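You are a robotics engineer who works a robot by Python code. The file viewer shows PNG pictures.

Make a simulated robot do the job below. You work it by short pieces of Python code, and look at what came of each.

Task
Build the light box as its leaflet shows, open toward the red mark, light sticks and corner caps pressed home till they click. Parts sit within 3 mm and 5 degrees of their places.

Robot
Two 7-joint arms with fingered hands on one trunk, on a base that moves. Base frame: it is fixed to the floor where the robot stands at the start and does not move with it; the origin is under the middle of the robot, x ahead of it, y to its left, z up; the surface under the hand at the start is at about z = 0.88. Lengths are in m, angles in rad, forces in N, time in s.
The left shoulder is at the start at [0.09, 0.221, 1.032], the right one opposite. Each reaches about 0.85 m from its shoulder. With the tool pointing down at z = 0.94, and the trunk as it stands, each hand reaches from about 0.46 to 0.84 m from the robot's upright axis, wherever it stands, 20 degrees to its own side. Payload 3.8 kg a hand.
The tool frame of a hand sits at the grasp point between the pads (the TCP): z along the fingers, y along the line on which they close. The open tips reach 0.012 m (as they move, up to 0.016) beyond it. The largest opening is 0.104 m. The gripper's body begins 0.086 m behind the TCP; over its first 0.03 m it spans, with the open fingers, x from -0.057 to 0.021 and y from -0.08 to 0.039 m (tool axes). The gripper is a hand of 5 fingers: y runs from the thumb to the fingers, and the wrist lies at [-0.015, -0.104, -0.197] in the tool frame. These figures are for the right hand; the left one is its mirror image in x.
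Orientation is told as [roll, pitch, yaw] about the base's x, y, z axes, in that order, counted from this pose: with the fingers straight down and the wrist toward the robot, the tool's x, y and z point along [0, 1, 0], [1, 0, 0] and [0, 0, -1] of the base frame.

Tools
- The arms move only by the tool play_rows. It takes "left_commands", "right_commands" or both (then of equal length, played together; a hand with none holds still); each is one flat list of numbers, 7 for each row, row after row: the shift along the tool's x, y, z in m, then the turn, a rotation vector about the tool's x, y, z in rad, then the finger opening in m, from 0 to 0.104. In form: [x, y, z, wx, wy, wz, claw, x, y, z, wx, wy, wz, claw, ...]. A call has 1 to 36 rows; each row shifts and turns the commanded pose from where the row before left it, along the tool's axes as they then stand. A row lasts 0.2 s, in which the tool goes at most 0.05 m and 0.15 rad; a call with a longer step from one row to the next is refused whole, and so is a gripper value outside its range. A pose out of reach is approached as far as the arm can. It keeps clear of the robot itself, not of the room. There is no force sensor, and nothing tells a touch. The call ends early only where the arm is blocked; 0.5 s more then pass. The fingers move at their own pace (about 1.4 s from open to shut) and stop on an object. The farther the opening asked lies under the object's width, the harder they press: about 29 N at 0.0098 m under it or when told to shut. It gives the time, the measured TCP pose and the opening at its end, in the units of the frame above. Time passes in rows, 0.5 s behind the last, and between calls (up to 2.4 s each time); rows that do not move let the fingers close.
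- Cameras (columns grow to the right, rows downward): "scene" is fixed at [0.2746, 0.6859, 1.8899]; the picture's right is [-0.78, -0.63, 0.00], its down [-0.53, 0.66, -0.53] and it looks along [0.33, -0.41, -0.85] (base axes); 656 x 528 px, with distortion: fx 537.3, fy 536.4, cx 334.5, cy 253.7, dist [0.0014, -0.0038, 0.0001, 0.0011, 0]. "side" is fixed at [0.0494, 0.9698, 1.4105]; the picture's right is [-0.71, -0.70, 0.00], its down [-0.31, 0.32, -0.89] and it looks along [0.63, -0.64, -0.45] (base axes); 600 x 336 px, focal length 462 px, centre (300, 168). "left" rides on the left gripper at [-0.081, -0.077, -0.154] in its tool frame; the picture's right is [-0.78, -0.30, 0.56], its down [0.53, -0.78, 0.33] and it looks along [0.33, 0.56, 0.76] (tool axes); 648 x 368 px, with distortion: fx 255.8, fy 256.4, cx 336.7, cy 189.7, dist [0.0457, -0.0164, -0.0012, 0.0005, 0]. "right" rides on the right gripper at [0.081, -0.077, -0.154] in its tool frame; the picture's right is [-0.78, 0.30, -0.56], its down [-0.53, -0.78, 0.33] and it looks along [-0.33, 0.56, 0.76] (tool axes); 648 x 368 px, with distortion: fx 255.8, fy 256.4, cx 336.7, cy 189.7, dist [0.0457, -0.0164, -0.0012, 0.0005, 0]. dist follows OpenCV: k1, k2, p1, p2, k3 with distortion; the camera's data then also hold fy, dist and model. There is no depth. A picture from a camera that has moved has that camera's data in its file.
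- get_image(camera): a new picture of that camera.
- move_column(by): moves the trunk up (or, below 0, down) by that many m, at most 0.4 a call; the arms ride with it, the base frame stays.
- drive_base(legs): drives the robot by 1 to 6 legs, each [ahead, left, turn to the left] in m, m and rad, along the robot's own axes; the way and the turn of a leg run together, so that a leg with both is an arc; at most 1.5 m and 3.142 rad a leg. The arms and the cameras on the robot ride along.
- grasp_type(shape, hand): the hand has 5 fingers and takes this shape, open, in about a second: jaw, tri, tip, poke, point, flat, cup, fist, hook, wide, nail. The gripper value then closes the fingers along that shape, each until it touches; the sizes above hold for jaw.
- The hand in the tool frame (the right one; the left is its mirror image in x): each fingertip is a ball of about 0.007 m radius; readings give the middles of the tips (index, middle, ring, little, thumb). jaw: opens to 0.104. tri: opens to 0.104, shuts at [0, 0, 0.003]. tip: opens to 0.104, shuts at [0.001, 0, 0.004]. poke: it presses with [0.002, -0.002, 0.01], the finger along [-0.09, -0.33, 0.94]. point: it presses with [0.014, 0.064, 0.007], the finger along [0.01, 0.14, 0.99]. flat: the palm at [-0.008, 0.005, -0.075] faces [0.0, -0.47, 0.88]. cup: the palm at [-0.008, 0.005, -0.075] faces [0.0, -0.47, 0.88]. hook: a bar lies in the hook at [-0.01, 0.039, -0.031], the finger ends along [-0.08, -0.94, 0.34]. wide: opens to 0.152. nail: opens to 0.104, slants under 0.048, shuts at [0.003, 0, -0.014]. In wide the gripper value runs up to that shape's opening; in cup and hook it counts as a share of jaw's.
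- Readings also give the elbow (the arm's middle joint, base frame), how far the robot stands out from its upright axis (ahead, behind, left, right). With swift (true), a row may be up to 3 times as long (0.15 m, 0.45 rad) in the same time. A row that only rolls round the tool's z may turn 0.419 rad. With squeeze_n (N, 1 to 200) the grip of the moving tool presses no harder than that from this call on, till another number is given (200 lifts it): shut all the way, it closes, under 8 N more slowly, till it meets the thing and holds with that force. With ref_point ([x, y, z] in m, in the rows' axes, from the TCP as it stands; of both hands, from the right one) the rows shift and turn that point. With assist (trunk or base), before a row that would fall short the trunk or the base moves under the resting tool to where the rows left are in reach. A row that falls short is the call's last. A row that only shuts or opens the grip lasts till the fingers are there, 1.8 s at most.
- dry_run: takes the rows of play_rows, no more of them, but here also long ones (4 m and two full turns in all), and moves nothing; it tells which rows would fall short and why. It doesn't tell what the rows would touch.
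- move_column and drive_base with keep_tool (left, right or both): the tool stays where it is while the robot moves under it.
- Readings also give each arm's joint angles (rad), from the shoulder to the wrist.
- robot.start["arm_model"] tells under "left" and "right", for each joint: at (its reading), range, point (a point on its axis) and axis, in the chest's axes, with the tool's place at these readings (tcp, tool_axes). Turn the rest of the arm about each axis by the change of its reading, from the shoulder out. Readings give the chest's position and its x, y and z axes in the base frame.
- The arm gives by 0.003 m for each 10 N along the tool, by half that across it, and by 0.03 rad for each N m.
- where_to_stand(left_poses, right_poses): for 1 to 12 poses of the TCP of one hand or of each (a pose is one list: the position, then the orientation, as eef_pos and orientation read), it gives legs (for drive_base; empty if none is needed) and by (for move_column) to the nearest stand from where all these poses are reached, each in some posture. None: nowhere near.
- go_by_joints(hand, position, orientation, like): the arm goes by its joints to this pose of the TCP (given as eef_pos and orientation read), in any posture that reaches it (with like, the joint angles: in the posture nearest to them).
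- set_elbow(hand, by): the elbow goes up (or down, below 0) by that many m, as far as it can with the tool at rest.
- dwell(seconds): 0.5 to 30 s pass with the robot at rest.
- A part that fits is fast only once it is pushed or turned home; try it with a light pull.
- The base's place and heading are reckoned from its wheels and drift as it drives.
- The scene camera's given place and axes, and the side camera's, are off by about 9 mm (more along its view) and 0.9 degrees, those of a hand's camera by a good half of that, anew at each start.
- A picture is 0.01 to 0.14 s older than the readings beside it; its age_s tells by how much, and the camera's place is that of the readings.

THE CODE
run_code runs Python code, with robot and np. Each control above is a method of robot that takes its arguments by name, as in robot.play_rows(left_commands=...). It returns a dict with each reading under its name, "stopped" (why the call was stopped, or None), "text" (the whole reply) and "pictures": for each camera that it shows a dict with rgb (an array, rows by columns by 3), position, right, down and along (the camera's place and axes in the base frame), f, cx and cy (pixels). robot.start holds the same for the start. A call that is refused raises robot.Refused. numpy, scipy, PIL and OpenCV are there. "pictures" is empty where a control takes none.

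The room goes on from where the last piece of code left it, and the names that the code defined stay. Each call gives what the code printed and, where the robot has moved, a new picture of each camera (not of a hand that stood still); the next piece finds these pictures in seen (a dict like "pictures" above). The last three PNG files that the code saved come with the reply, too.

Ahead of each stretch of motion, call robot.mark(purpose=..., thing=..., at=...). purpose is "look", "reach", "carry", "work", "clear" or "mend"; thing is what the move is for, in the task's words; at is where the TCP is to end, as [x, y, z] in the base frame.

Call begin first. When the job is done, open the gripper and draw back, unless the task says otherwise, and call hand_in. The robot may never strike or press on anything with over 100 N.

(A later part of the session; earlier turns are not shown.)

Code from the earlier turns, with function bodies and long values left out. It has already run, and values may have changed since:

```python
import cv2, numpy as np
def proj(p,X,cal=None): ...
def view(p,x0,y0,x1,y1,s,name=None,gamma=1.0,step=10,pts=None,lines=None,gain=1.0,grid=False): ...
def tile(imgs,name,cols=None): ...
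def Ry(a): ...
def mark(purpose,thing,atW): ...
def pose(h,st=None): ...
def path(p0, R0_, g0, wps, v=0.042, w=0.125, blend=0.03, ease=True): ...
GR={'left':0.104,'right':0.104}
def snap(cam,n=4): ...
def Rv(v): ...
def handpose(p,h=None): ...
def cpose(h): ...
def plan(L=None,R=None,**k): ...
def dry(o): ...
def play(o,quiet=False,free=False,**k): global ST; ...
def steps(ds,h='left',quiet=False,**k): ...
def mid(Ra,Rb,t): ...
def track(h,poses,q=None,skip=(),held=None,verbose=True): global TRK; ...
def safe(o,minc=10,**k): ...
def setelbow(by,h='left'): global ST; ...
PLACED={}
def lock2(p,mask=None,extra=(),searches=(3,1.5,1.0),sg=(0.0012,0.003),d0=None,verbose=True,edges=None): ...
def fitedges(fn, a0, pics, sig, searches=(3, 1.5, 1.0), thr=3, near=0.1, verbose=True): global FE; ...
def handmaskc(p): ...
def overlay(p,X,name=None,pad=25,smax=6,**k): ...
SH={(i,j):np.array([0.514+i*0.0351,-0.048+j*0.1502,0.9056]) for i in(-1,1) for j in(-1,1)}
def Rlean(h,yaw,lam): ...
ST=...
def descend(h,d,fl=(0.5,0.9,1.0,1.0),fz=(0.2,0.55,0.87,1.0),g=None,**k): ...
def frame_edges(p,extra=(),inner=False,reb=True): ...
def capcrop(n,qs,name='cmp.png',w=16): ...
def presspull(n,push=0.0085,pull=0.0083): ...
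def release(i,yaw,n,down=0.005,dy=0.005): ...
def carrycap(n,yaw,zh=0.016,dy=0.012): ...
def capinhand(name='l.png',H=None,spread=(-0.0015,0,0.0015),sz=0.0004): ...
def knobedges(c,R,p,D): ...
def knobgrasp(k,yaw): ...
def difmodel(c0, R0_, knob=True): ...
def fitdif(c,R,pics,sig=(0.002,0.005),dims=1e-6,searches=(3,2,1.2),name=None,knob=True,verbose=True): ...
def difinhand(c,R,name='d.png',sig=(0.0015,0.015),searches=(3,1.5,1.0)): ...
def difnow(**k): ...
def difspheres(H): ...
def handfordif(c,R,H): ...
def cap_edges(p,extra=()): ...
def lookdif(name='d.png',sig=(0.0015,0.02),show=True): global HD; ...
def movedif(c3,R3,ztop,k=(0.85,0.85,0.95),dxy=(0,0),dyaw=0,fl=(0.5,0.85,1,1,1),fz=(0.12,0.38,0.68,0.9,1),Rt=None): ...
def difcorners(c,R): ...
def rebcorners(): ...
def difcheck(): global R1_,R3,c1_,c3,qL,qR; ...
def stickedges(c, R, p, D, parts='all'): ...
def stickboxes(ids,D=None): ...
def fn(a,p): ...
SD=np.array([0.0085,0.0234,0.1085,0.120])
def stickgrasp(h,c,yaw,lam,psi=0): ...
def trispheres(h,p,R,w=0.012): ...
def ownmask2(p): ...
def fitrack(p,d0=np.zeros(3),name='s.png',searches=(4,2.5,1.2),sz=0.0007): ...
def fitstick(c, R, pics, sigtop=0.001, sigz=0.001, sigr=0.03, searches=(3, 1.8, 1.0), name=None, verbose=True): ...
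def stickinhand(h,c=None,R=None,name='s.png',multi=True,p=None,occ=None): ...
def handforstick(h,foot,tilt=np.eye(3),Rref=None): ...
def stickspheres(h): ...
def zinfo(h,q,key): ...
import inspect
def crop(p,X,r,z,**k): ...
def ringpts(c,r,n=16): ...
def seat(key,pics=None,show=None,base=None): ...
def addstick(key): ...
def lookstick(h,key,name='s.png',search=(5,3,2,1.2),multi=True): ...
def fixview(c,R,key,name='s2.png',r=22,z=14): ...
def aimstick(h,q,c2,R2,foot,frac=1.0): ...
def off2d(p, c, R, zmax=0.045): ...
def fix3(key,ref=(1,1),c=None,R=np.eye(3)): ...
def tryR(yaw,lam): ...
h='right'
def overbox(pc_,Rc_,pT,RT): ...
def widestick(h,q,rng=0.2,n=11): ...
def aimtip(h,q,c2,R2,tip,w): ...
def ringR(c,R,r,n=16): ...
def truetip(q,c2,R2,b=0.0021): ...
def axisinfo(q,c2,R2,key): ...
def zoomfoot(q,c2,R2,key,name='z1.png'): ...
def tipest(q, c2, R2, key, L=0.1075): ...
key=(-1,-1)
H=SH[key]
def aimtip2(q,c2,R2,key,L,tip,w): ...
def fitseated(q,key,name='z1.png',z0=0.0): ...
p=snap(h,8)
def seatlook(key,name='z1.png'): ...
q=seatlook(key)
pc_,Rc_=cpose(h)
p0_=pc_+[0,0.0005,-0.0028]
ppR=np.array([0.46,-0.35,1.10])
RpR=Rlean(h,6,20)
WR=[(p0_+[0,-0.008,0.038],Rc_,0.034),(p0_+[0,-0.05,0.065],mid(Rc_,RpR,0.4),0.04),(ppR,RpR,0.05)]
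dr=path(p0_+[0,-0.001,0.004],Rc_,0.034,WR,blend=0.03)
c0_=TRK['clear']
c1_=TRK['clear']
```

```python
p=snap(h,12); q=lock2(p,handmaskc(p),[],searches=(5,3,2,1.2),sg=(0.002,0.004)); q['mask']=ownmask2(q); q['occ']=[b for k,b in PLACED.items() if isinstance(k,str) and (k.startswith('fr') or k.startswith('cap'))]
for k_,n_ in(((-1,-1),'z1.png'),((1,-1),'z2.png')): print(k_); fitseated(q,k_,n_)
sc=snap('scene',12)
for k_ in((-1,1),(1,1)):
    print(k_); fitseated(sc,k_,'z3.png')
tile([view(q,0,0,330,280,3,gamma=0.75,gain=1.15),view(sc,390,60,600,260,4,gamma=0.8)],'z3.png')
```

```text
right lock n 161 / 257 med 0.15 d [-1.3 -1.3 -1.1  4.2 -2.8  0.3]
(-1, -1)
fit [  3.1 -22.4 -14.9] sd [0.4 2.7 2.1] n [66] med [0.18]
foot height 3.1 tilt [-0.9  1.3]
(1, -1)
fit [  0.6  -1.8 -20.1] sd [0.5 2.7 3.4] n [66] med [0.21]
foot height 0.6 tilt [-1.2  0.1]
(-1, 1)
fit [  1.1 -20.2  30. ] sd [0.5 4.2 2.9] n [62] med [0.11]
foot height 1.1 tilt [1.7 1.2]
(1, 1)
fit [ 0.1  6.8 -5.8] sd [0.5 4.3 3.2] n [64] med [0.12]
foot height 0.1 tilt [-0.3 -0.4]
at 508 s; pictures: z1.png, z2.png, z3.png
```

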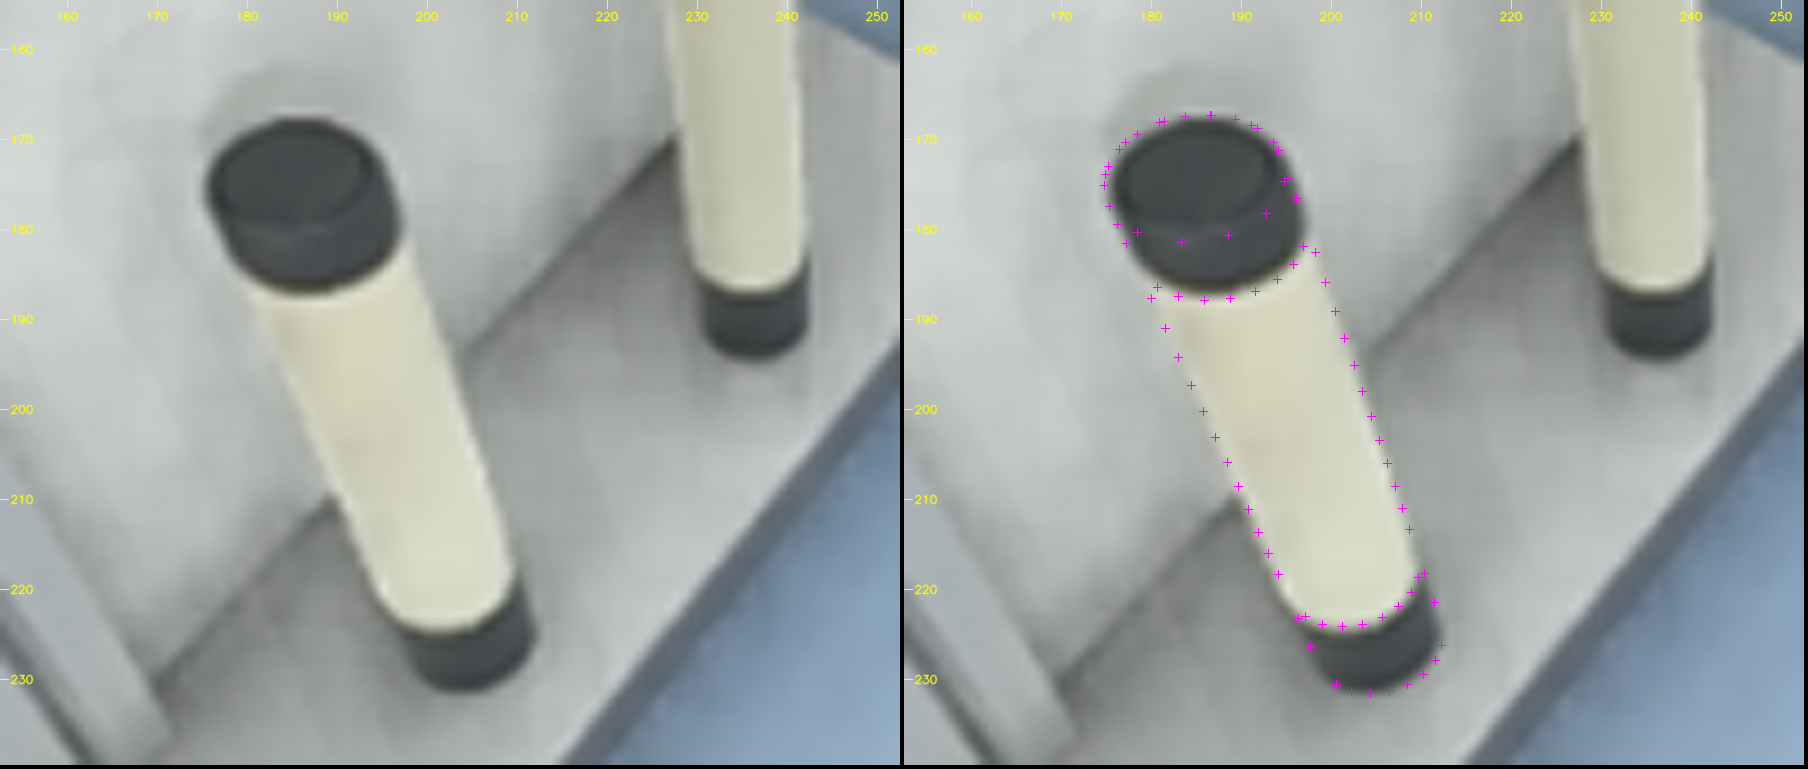

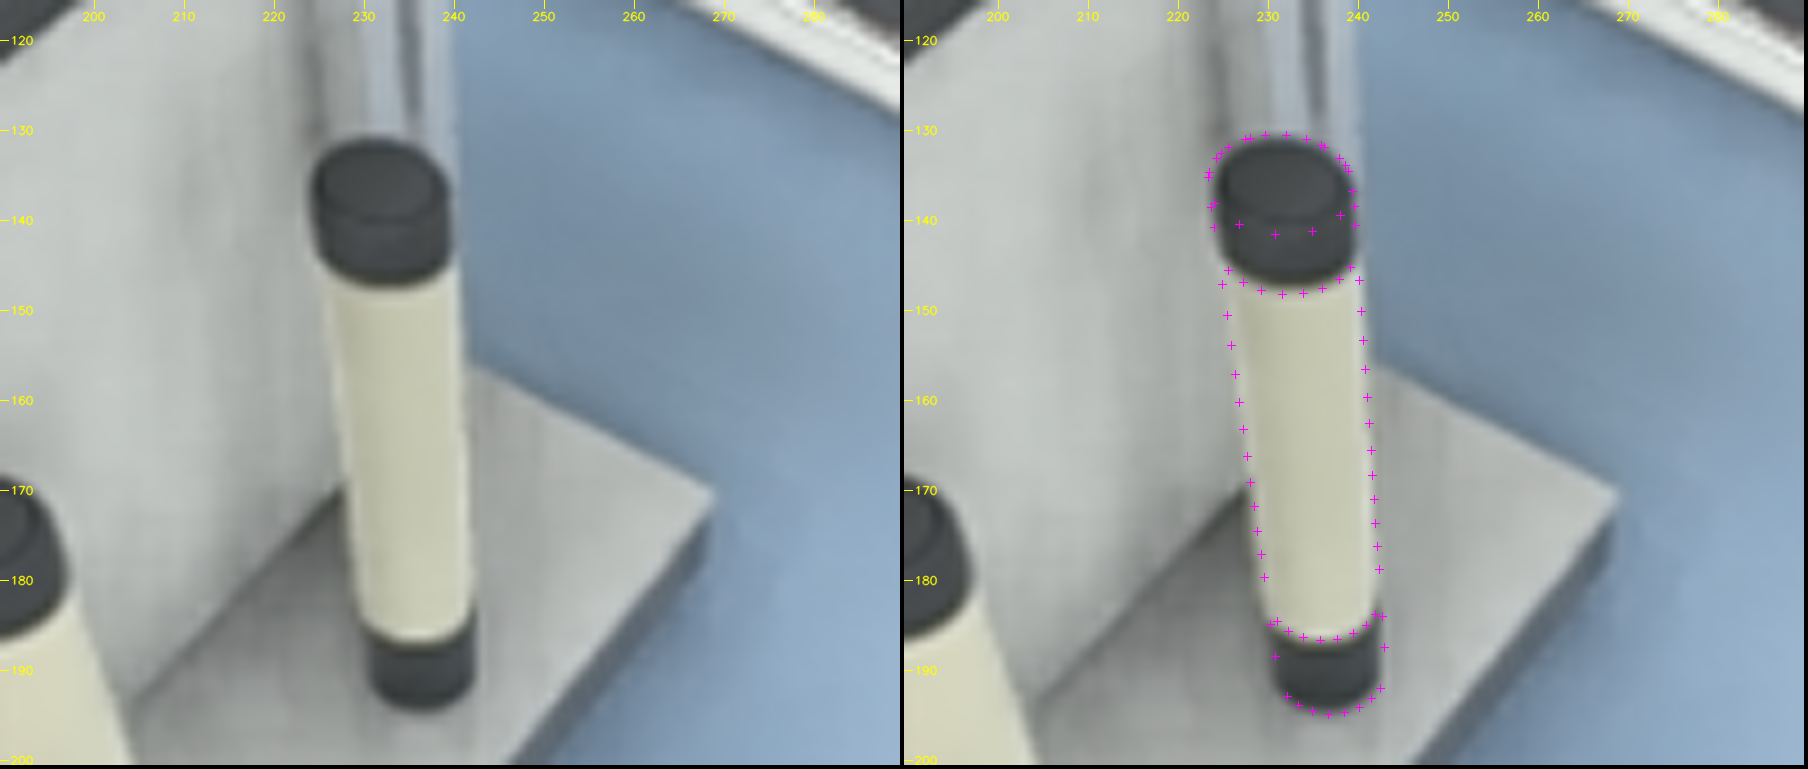

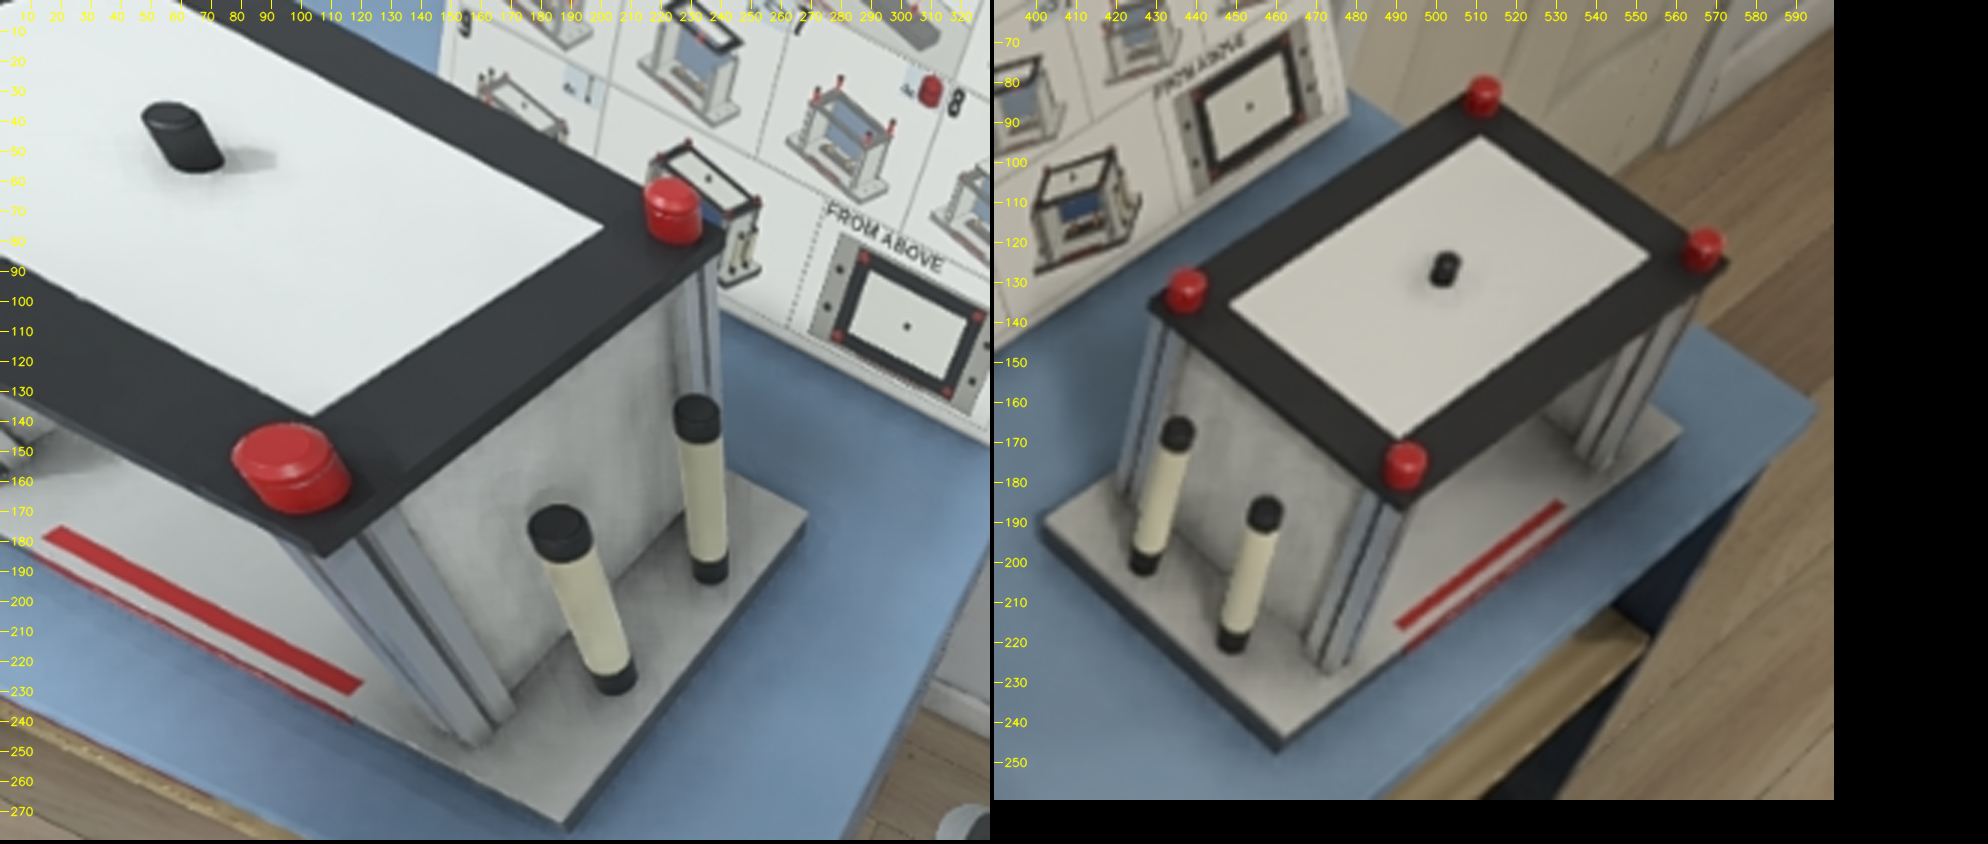

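```python
qTop=q
pL=np.array([0.47,-0.39,0.965]); RL=Rlean(h,6,42)
o=plan(R=[(pL,RL,0.05)]); print(len(o[h]))
if safe(o,25):
    mark('look','light stick 3',pL); play(o,free=True)
    p=snap(h,12); q=lock2(p,handmaskc(p),[],searches=(5,3,2,1.2),sg=(0.002,0.004)); q['mask']=ownmask2(q); q['occ']=qTop['occ']; qLow=q
    for k_,n_ in(((-1,-1),'z1.png'),((1,-1),'z2.png')): print(k_); fitseated(q,k_,n_)
    overlay(q,q['lk'],'z3.png',smax=3)
```

```text
5
right n 5 bad [] margin 0.18 end q [ 1.45  1.71 -1.68  1.54  2.68 -0.89 -0.59] elbow [ 0.07 -0.46  1.2 ] zmin 1.20 clear [(99, 'table', 15, 4), (109, 'table', 15, 3), (134, 'table', 15, 2)]
dry 5 rows: every row is in reach
right miss mm [ 0.1 -1.  -2.7] deg [0.2  0.19 0.18] w 47.5 q [ 1.46  1.71 -1.7   1.53  2.69 -0.89 -0.6 ] t 509.6
right lock n 155 / 302 med 0.12 d [-2.5  0.3  0.2  0.3 -0.7 -2.4]
(-1, -1)
fit [  1.3 -28.5  -3.7] sd [0.2 4.6 2. ] n [65] med [0.1]
foot height 1.3 tilt [-0.2  1.6]
(1, -1)
fit [-0.  -5.6 -8.7] sd [0.2 4.8 3.4] n [66] med [0.11]
foot height -0.0 tilt [-0.5  0.3]
at 510 s; pictures: scene, right, side, z1.png, z2.png, z3.png
```

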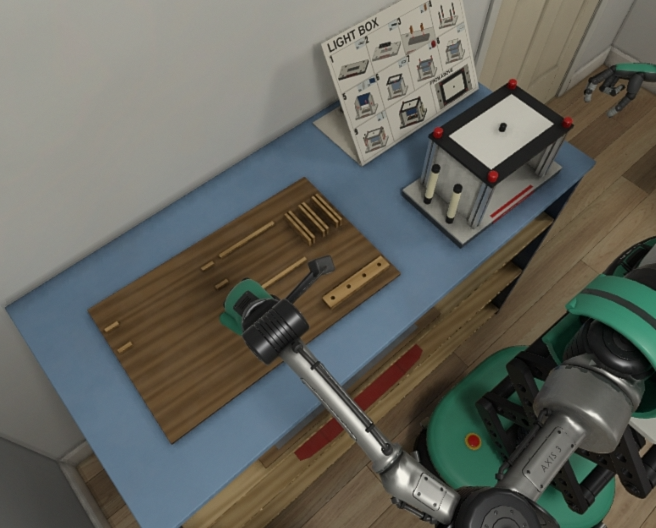

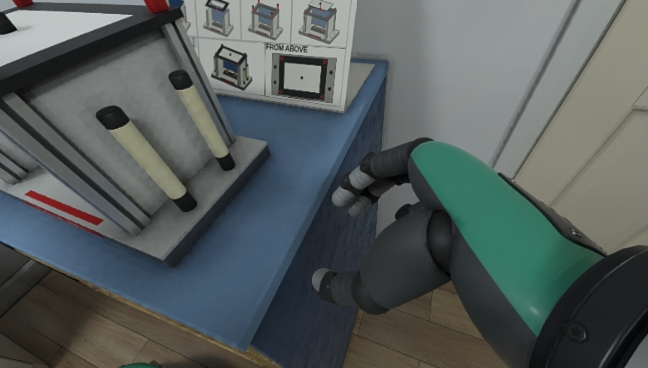

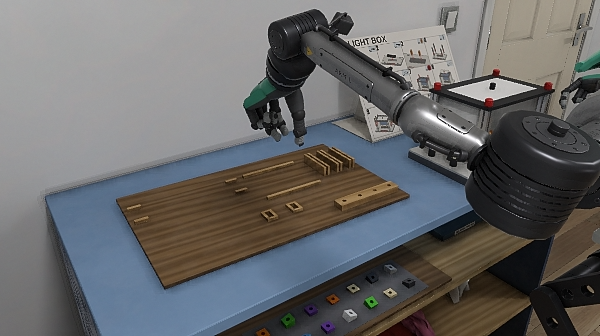

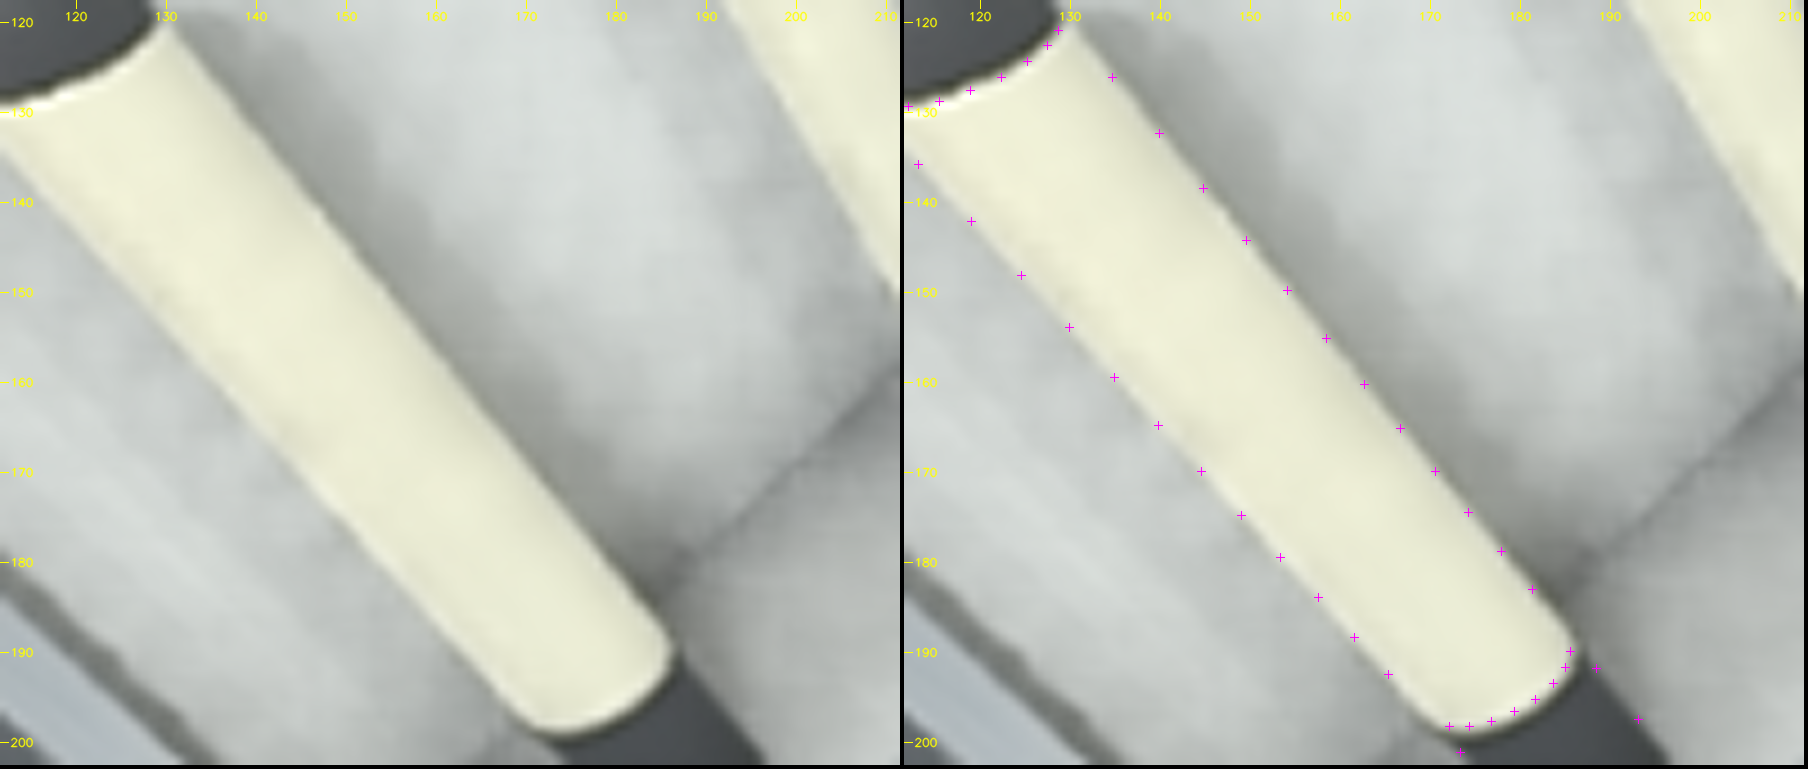

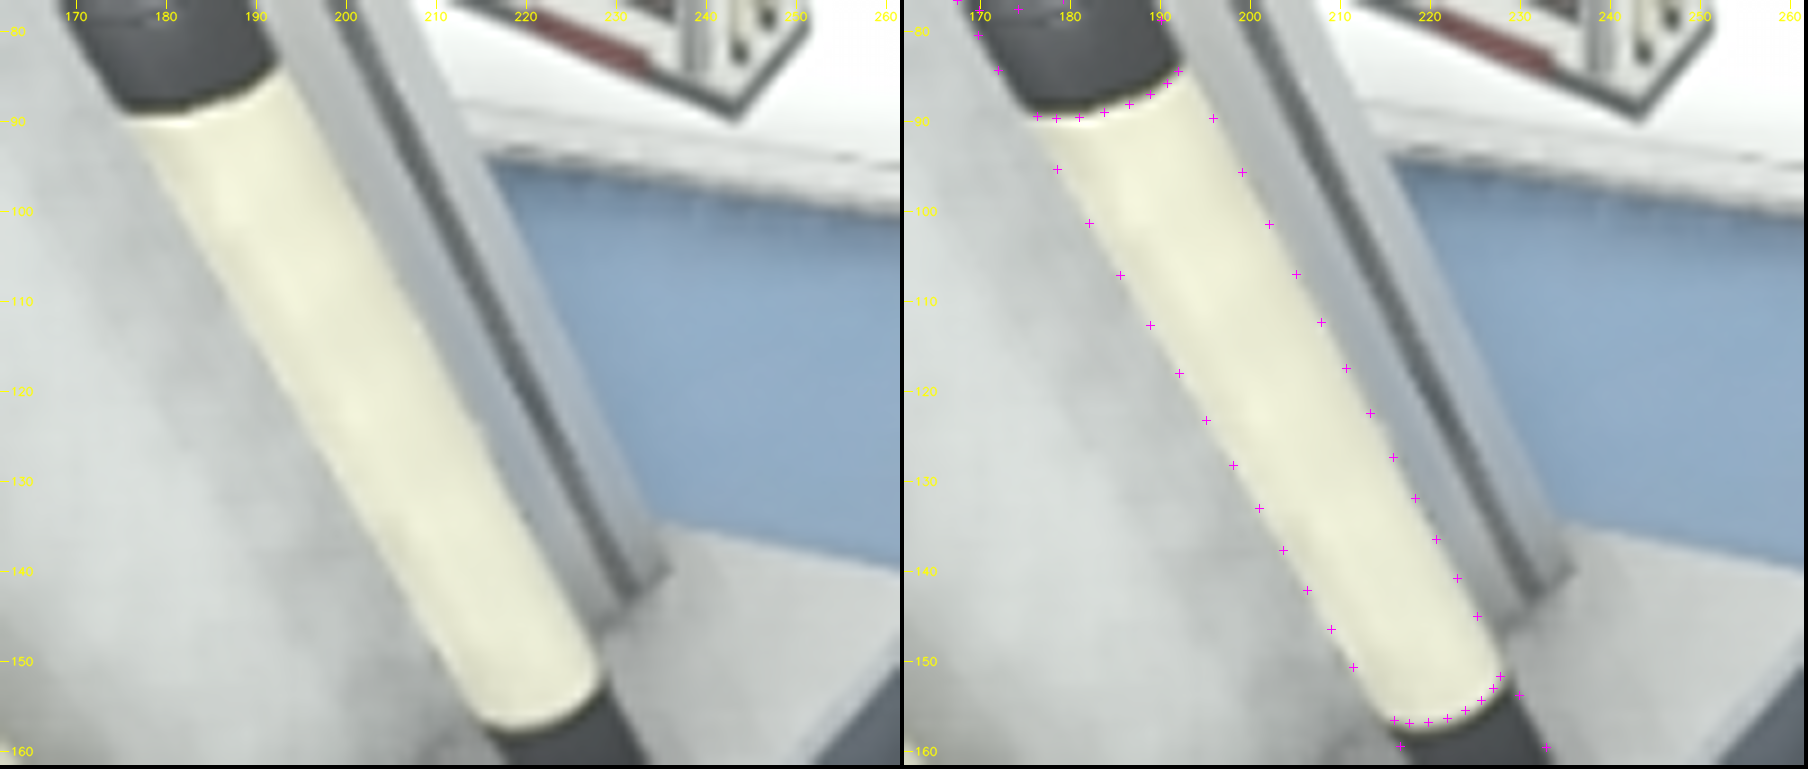

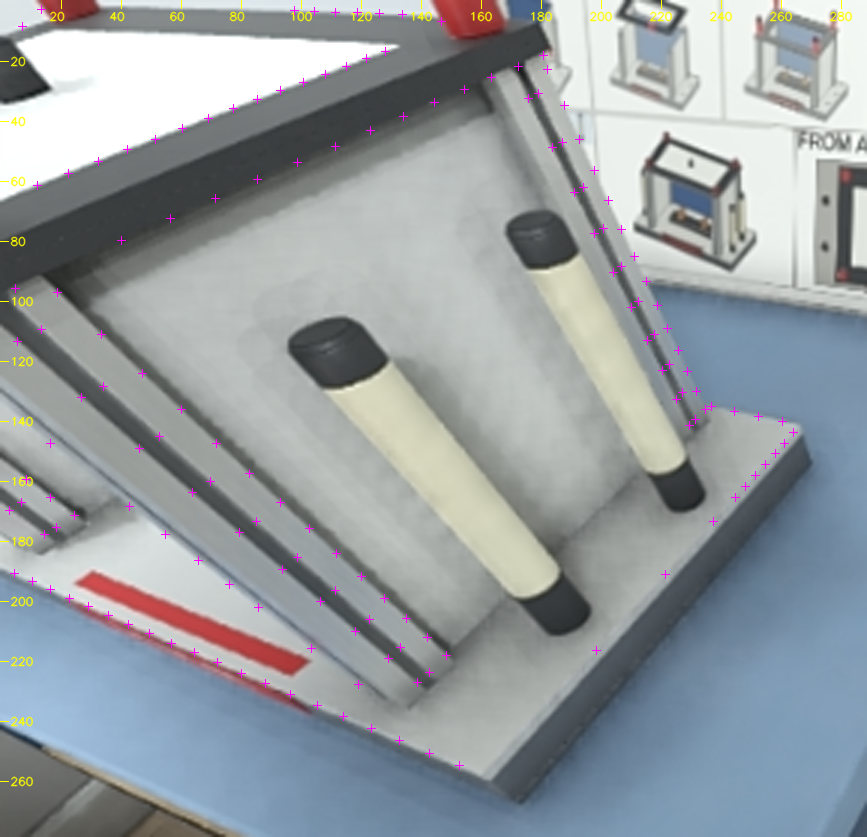

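```python
res={}
for k_,t0 in(((-1,-1),[-0.026,-0.005]),((1,-1),[-0.005,-0.008])):
    Hh=SH[k_]
    def fn(a,p): return stickedges(Hh+a[:3],Rv([a[3],a[4],0]),p,SD)
    a=fitedges(fn,[0,0,0.0005,*t0],[qTop,qLow],[0.002,0.002,0.003,0.03,0.03],searches=(1.5,1.0,1.0)); res[k_]=a
    print(k_,'foot',np.round(a[:3]*1000,2),'tilt',np.round(np.degrees(Rv([a[3],a[4],0])[:2,2]),2))
ims=[]
for k_ in res:
    uv=proj(qLow,np.array([SH[k_]]))[0]; ims.append(view(qLow,uv[0]-22,uv[1]-24,uv[0]+18,uv[1]+14,18,gamma=0.6,gain=1.4,pts=ringpts(SH[k_],0.0085,16)))
tile(ims,'z1.png')
```

```text
fit [  0.2   0.7   1.  -26.5  -5. ] sd [0.1 0.2 0.1 1.8 1.5] n [66, 65] med [0.2, 0.22]
(-1, -1) foot [0.19 0.73 1.03] tilt [-0.29  1.52]
fit [ -0.1   0.4  -0.1  -0.  -11.2] sd [0.2 0.2 0.1 2.1 2. ] n [66, 66] med [0.21, 0.18]
(1, -1) foot [-0.06  0.43 -0.07] tilt [-0.64  0.  ]
at 510 s; pictures: z1.png
```

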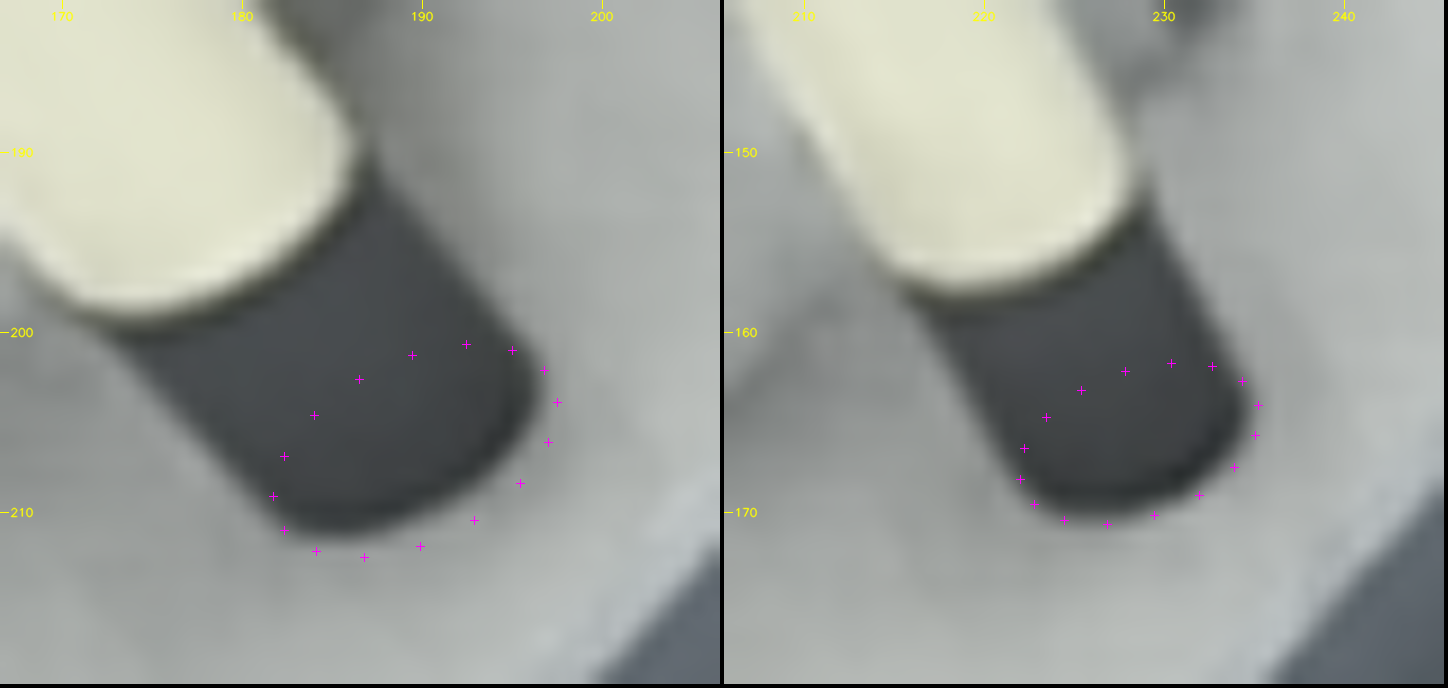

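```python
key=(-1,-1); H=SH[key]; a3=res[key]; R3=Rv([a3[3],a3[4],0])
def fnD(a,p,k_): 
    r_=res[k_]; return stickedges(SH[k_]+r_[:3]+a[:3],Rv([r_[3]+a[3],r_[4]+a[4],0]),p,[SD[0]+a[5],SD[1]+a[6],SD[2]+a[7],SD[3]+a[8]])
for k_ in res:
    a=fitedges(lambda a,p:fnD(a,p,k_),np.zeros(9),[qTop,qLow],[0.002,0.002,0.003,0.03,0.03,0.001,0.003,0.004,0.004],searches=(1.5,1.0,1.0)); r_=res[k_]
    Rk=Rv([r_[3]+a[3],r_[4]+a[4],0]); ft=r_[:3]+a[:3]; print(k_,'foot',np.round(ft*1000,2),'collar top',np.round((ft+Rk[:,2]*(SD[1]+a[6]))*1000,2),'cap start',np.round((ft+Rk[:,2]*(SD[2]+a[7]))*1000,2),'top',np.round((ft+Rk[:,2]*(SD[3]+a[8]))*1000,2))
    if k_==key: TOP3=H+ft+Rk[:,2]*(SD[3]+a[8])
for l_ in(4,6,8,10):
    Rp=Rlean(h,6,l_); print(l_); track(h,[(TOP3-Rp@[0,0,0.0105]-[0,0,0.004],Rp,0.0)],skip=('S-1-1',))
```

```text
fit [ 0.4  0.9 -1.1 10.  -4.7  0.1  0.1  1.4  1.2] sd [0.2 0.3 0.4 3.2 2.  0.  0.3 0.4 0.4] n [66, 65] med [0.17, 0.12]
(-1, -1) foot [ 0.63  1.63 -0.02] collar top [ 0.4   2.02 23.51] cap start [ -0.43   3.44 109.82] top [ -0.54   3.63 121.12]
fit [ 0.6  0.8 -1.   9.  -6.9  0.   0.4  1.3  1.1] sd [0.3 0.3 0.4 3.6 3.2 0.1 0.3 0.5 0.5] n [66, 66] med [0.17, 0.16]
(1, -1) foot [ 0.57  1.23 -1.05] collar top [ 0.14  1.01 22.74] cap start [ -1.41   0.24 108.77] top [ -1.61   0.13 120.01]
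4
right n 1 bad [] margin 0.20 end q [ 1.29  1.49 -1.08  2.31  1.23 -1.15  0.8 ] elbow [ 0.13 -0.45  1.19] zmin 1.19 clear [(1, 'fr1', 9, 0)]
6
right n 1 bad [] margin 0.21 end q [ 1.28  1.52 -1.08  2.3   1.26 -1.11  0.79] elbow [ 0.12 -0.45  1.19] zmin 1.19 clear [(2, 'fr1', 9, 0)]
8
right n 1 bad [] margin 0.22 end q [ 1.28  1.54 -1.09  2.3   1.29 -1.07  0.78] elbow [ 0.12 -0.45  1.2 ] zmin 1.20 clear [(3, 'fr1', 9, 0)]
10
right n 1 bad [] margin 0.22 end q [ 1.29  1.56 -1.1   2.29  1.33 -1.02  0.76] elbow [ 0.11 -0.45  1.2 ] zmin 1.20 clear [(4, 'fr1', 9, 0)]
at 510 s; pictures: none, as the robot has not moved
```

```python
import types
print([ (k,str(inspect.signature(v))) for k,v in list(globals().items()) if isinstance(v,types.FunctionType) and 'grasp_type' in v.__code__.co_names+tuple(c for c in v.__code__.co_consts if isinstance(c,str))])
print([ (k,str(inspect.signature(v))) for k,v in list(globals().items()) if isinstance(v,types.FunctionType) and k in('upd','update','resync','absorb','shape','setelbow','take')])
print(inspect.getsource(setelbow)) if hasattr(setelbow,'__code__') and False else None
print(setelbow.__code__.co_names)
for l_,pt in((15,0),(15,6),(15,10),(12,8)):
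    Rp=Ry(np.radians(-pt))@Rlean(h,6,l_); f_=Rp@[-0.09,-0.33,0.94]; pP=TOP3-Rp@[0.002,-0.002,0.003]+[0,0,0.007]
    print(l_,pt,'finger',np.round(f_,2),'tcp',np.round(pP,4)); track(h,[(pP-[0,0,0.004],Rp,0.0)],skip=('S-1-1',))
```

```text
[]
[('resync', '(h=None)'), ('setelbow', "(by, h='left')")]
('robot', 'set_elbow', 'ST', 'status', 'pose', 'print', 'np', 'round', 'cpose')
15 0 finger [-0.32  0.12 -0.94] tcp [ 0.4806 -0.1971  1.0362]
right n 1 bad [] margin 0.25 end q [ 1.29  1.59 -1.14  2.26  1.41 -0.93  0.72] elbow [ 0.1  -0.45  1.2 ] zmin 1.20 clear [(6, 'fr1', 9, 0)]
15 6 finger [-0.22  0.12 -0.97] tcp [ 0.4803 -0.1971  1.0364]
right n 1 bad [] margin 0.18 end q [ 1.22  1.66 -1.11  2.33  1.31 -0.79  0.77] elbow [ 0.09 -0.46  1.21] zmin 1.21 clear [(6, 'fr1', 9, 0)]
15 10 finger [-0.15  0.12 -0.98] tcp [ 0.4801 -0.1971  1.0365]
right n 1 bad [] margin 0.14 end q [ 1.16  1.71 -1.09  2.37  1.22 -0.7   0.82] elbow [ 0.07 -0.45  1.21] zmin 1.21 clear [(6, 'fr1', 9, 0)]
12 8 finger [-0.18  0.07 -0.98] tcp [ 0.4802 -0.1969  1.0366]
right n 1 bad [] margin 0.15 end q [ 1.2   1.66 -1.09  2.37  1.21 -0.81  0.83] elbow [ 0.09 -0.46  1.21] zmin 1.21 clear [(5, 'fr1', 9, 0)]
at 510 s; pictures: none, as the robot has not moved
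```

```python
Rp=Ry(np.radians(-6))@Rlean(h,6,15); pP=TOP3-Rp@[0.002,-0.002,0.003]+[0,0,0.007]
mark('reach','light stick 3',pP)
r_=robot.grasp_type(shape='poke',hand='right'); print(r_['stopped']); print({k:v for k,v in r_.items() if k.startswith('right') and ('tips' in k or 'width' in k or 'shape' in k)})
print(set(ST.keys())^set(r_.keys()))
ST=r_
print(pose(h)[0],cpose(h)[0],GR)
```

```text
None
{'right_grip_width': 0.0, 'right_shape': 'poke', 'right_fingertips': [[0.0019, 0.0064, 0.0046], [-0.0088, -0.0026, -0.0449], [-0.0245, -0.0055, -0.0518], [-0.0386, -0.0081, -0.0562], [0.0115, 0.0014, -0.0377]]}
{"right joints allow a turn about the tool's z of"}
[ 0.4697 -0.3913  0.9621] [ 0.47   -0.3902  0.9643] {'left': 0.032, 'right': 0.05}
at 511 s; pictures: scene, right, side
```

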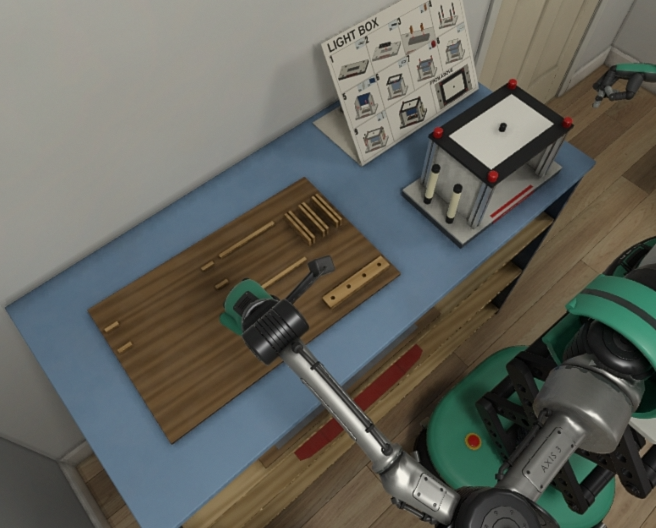

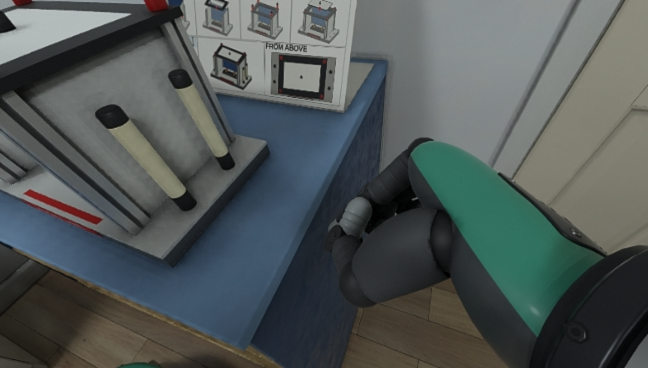

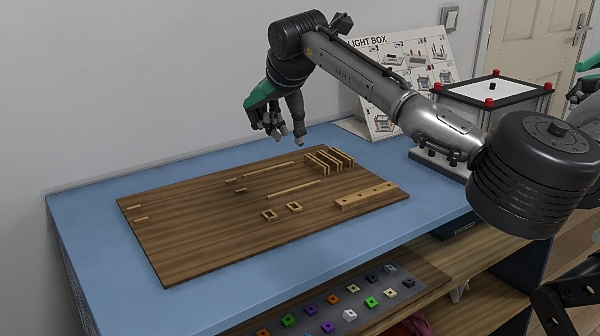

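```python
GR[h]=0.0
tipc=np.array([0.002,0.004,0.004]); pP=TOP3+[0,0,0.007]-Rp@tipc
pc_,Rc_=cpose(h)
o=plan(R=[(np.array([0.474,-0.30,1.04]),mid(Rc_,Rp,0.65),0),(pP+[0,-0.025,0.022],Rp,0),(pP+[0,-0.001,0.010],Rp,0)],blend=0.025)
print(np.round([a[0] for a in o[h]],3).tolist())
if safe(o,6):
    mark('reach','light stick 3',pP); play(o,free=True)
    p=snap(h,8); print(ST['right_fingertips'])
    q=lock2(p,handmaskc(p),[(H+[0,0,0.06],np.eye(3),np.array([0.026,0.026,0.124]))],searches=(5,3,2,1.2),sg=(0.0012,0.0025)); hp,hR=handpose(q)
    tp=hp+hR@np.array(ST['right_fingertips'][0]); print('tip centre - top',np.round((tp-TOP3)*1000,1),'off',np.round((hp-cpose(h)[0])*1000,1))
    uv=proj(q,np.array([TOP3]))[0]; tile([view(q,uv[0]-60,uv[1]-60,uv[0]+50,uv[1]+50,7,gamma=0.6,gain=1.4,pts=ringpts(TOP3,0.0085,12)+[tp]),overlay(q,q['lk'],smax=2)],'z1.png')
```

```text
[[0.471, -0.376, 0.976], [0.472, -0.347, 1.0], [0.473, -0.319, 1.024], [0.474, -0.287, 1.042], [0.474, -0.251, 1.052], [0.474, -0.216, 1.053], [0.474, -0.199, 1.047]]
right n 7 bad [] margin 0.17 end q [ 1.34  1.68 -1.18  2.34  1.36 -0.83  0.75] elbow [ 0.08 -0.46  1.21] zmin 1.20 clear [(8, 'fr1', 10, 6), (18, 'S-1-1', 30, 5), (36, 'S-1-1', 10, 4)]
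dry 7 rows: every row is in reach
right miss mm [ 1.4 -1.7 -0.6] deg [ 0.14 -0.09 -0.05] w 0.0 q [ 1.3   1.69 -1.15  2.34  1.36 -0.81  0.74] t 513.2
[[0.0022, -0.0006, 0.0034], [-0.0088, -0.003, -0.0475], [-0.0248, -0.0069, -0.0552], [-0.0366, -0.0083, -0.0601], [0.0056, -0.0033, -0.0407]]
right lock n 143 / 230 med 0.13 d [-1.1 -1.1 -1.1  0.9 -3.2 -0.5]
tip centre - top [-4.3 -3.8 15.8] off [-0.  -1.9 -1. ]
at 513 s; pictures: scene, right, side, z1.png
```

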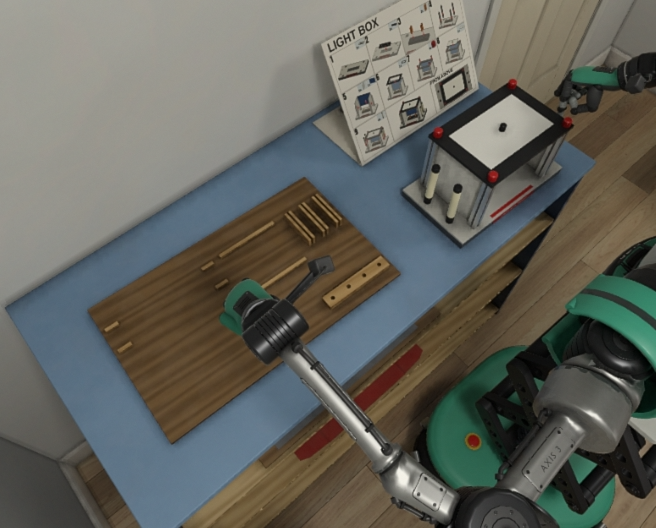

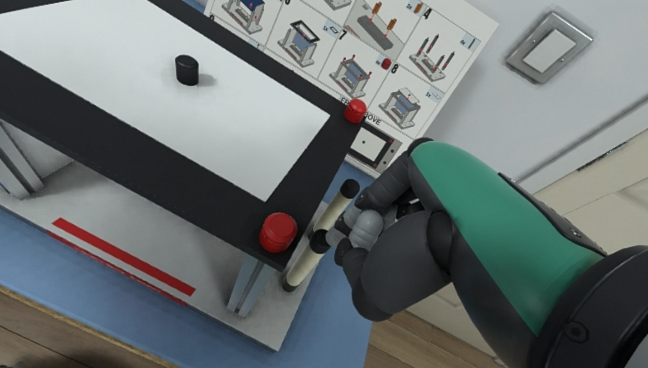

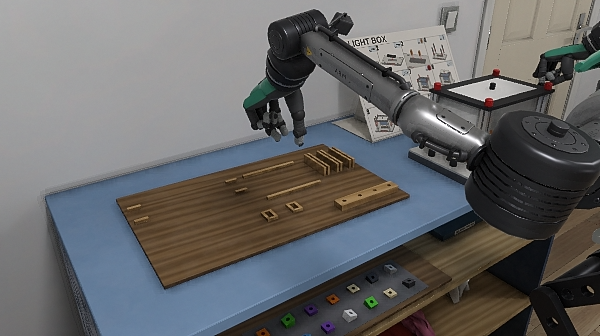

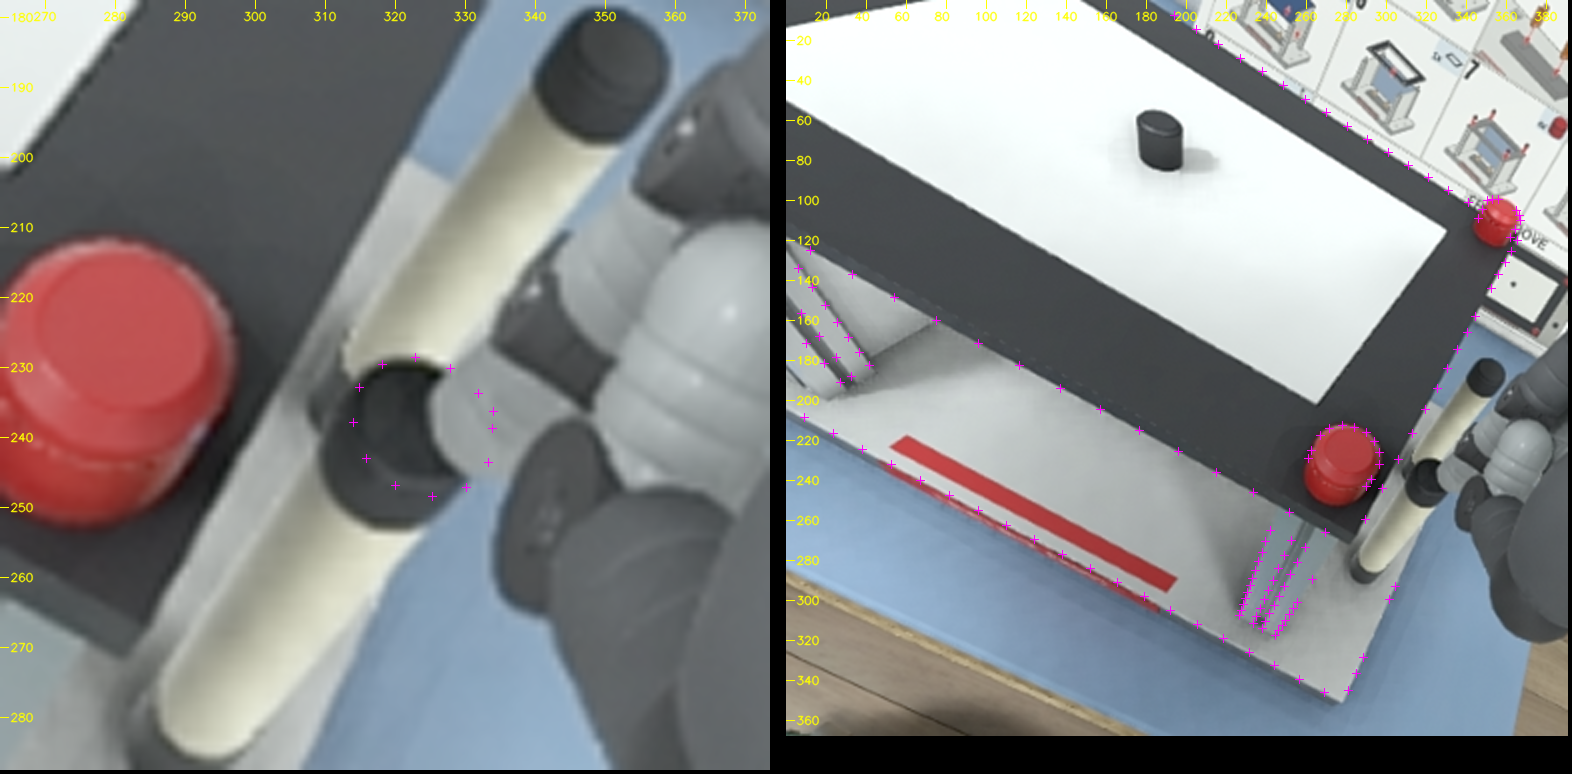

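```python
def measure3(q,k_=(-1,-1)):
    q['mask']=ownmask2(q); q['occ']=qTop['occ']; r_=res[k_]
    def fn(a,p): return stickedges(SH[k_]+r_[:3]+[0,0,a[0]],Rv([r_[3]+a[1],r_[4]+a[2],0]),p,SD)
    a=fitedges(fn,[0,0,0],[q],[0.003,0.02,0.02],searches=(1.5,1.0,1.0),verbose=False); print(k_,'dz %.2f'%(a[0]*1000),'dtilt',np.round(np.degrees(a[1:]),2),'n',len(FE['ob'][0][1])); return a
measure3(q); measure3(q,(1,-1)); qH=q
mark('work','light stick 3',pP+[0.004,0,-0.002])
descend(h,[0.0042,0.0031,-0.0085],fl=(0.6,1,1),fz=(0.25,0.65,1))
def tiplook(name='z1.png'):
    p=snap(h,8); q=lock2(p,handmaskc(p),[(H+[0,0,0.06],np.eye(3),np.array([0.026,0.026,0.124]))],searches=(5,3,2,1.2),sg=(0.0012,0.0025)); hp,hR=handpose(q)
    tp=hp+hR@np.array(ST['right_fingertips'][0]); print('tip',ST['right_fingertips'][0],'tip centre - top',np.round((tp-TOP3)*1000,1),'off',np.round((hp-cpose(h)[0])*1000,1))
    uv=proj(q,np.array([TOP3]))[0]; tile([view(q,uv[0]-60,uv[1]-60,uv[0]+50,uv[1]+60,7,gamma=0.6,gain=1.4,pts=ringpts(TOP3,0.0085,12)+[tp])],name); measure3(q); return q
q=tiplook()
```

```text
(-1, -1) dz -0.37 dtilt [-0.2   0.03] n 58
(1, -1) dz -0.57 dtilt [0.28 0.18] n 28
right miss mm [ 0.   0.3 -0.7] deg [ 0.1  -0.07  0.02] w 0.0 q [ 1.28  1.67 -1.16  2.34  1.31 -0.8   0.77] t 514.1
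right lock n 137 / 229 med 0.15 d [-0.9 -0.1 -0.8  0.8 -3.3 -0.3]
tip [0.0022, -0.0006, 0.0034] tip centre - top [-1.3  1.1  6.6] off [-1.2 -0.2 -1.7]
(-1, -1) dz -0.37 dtilt [-0.18 -0.02] n 53
at 514 s; pictures: scene, right, side, z1.png
```

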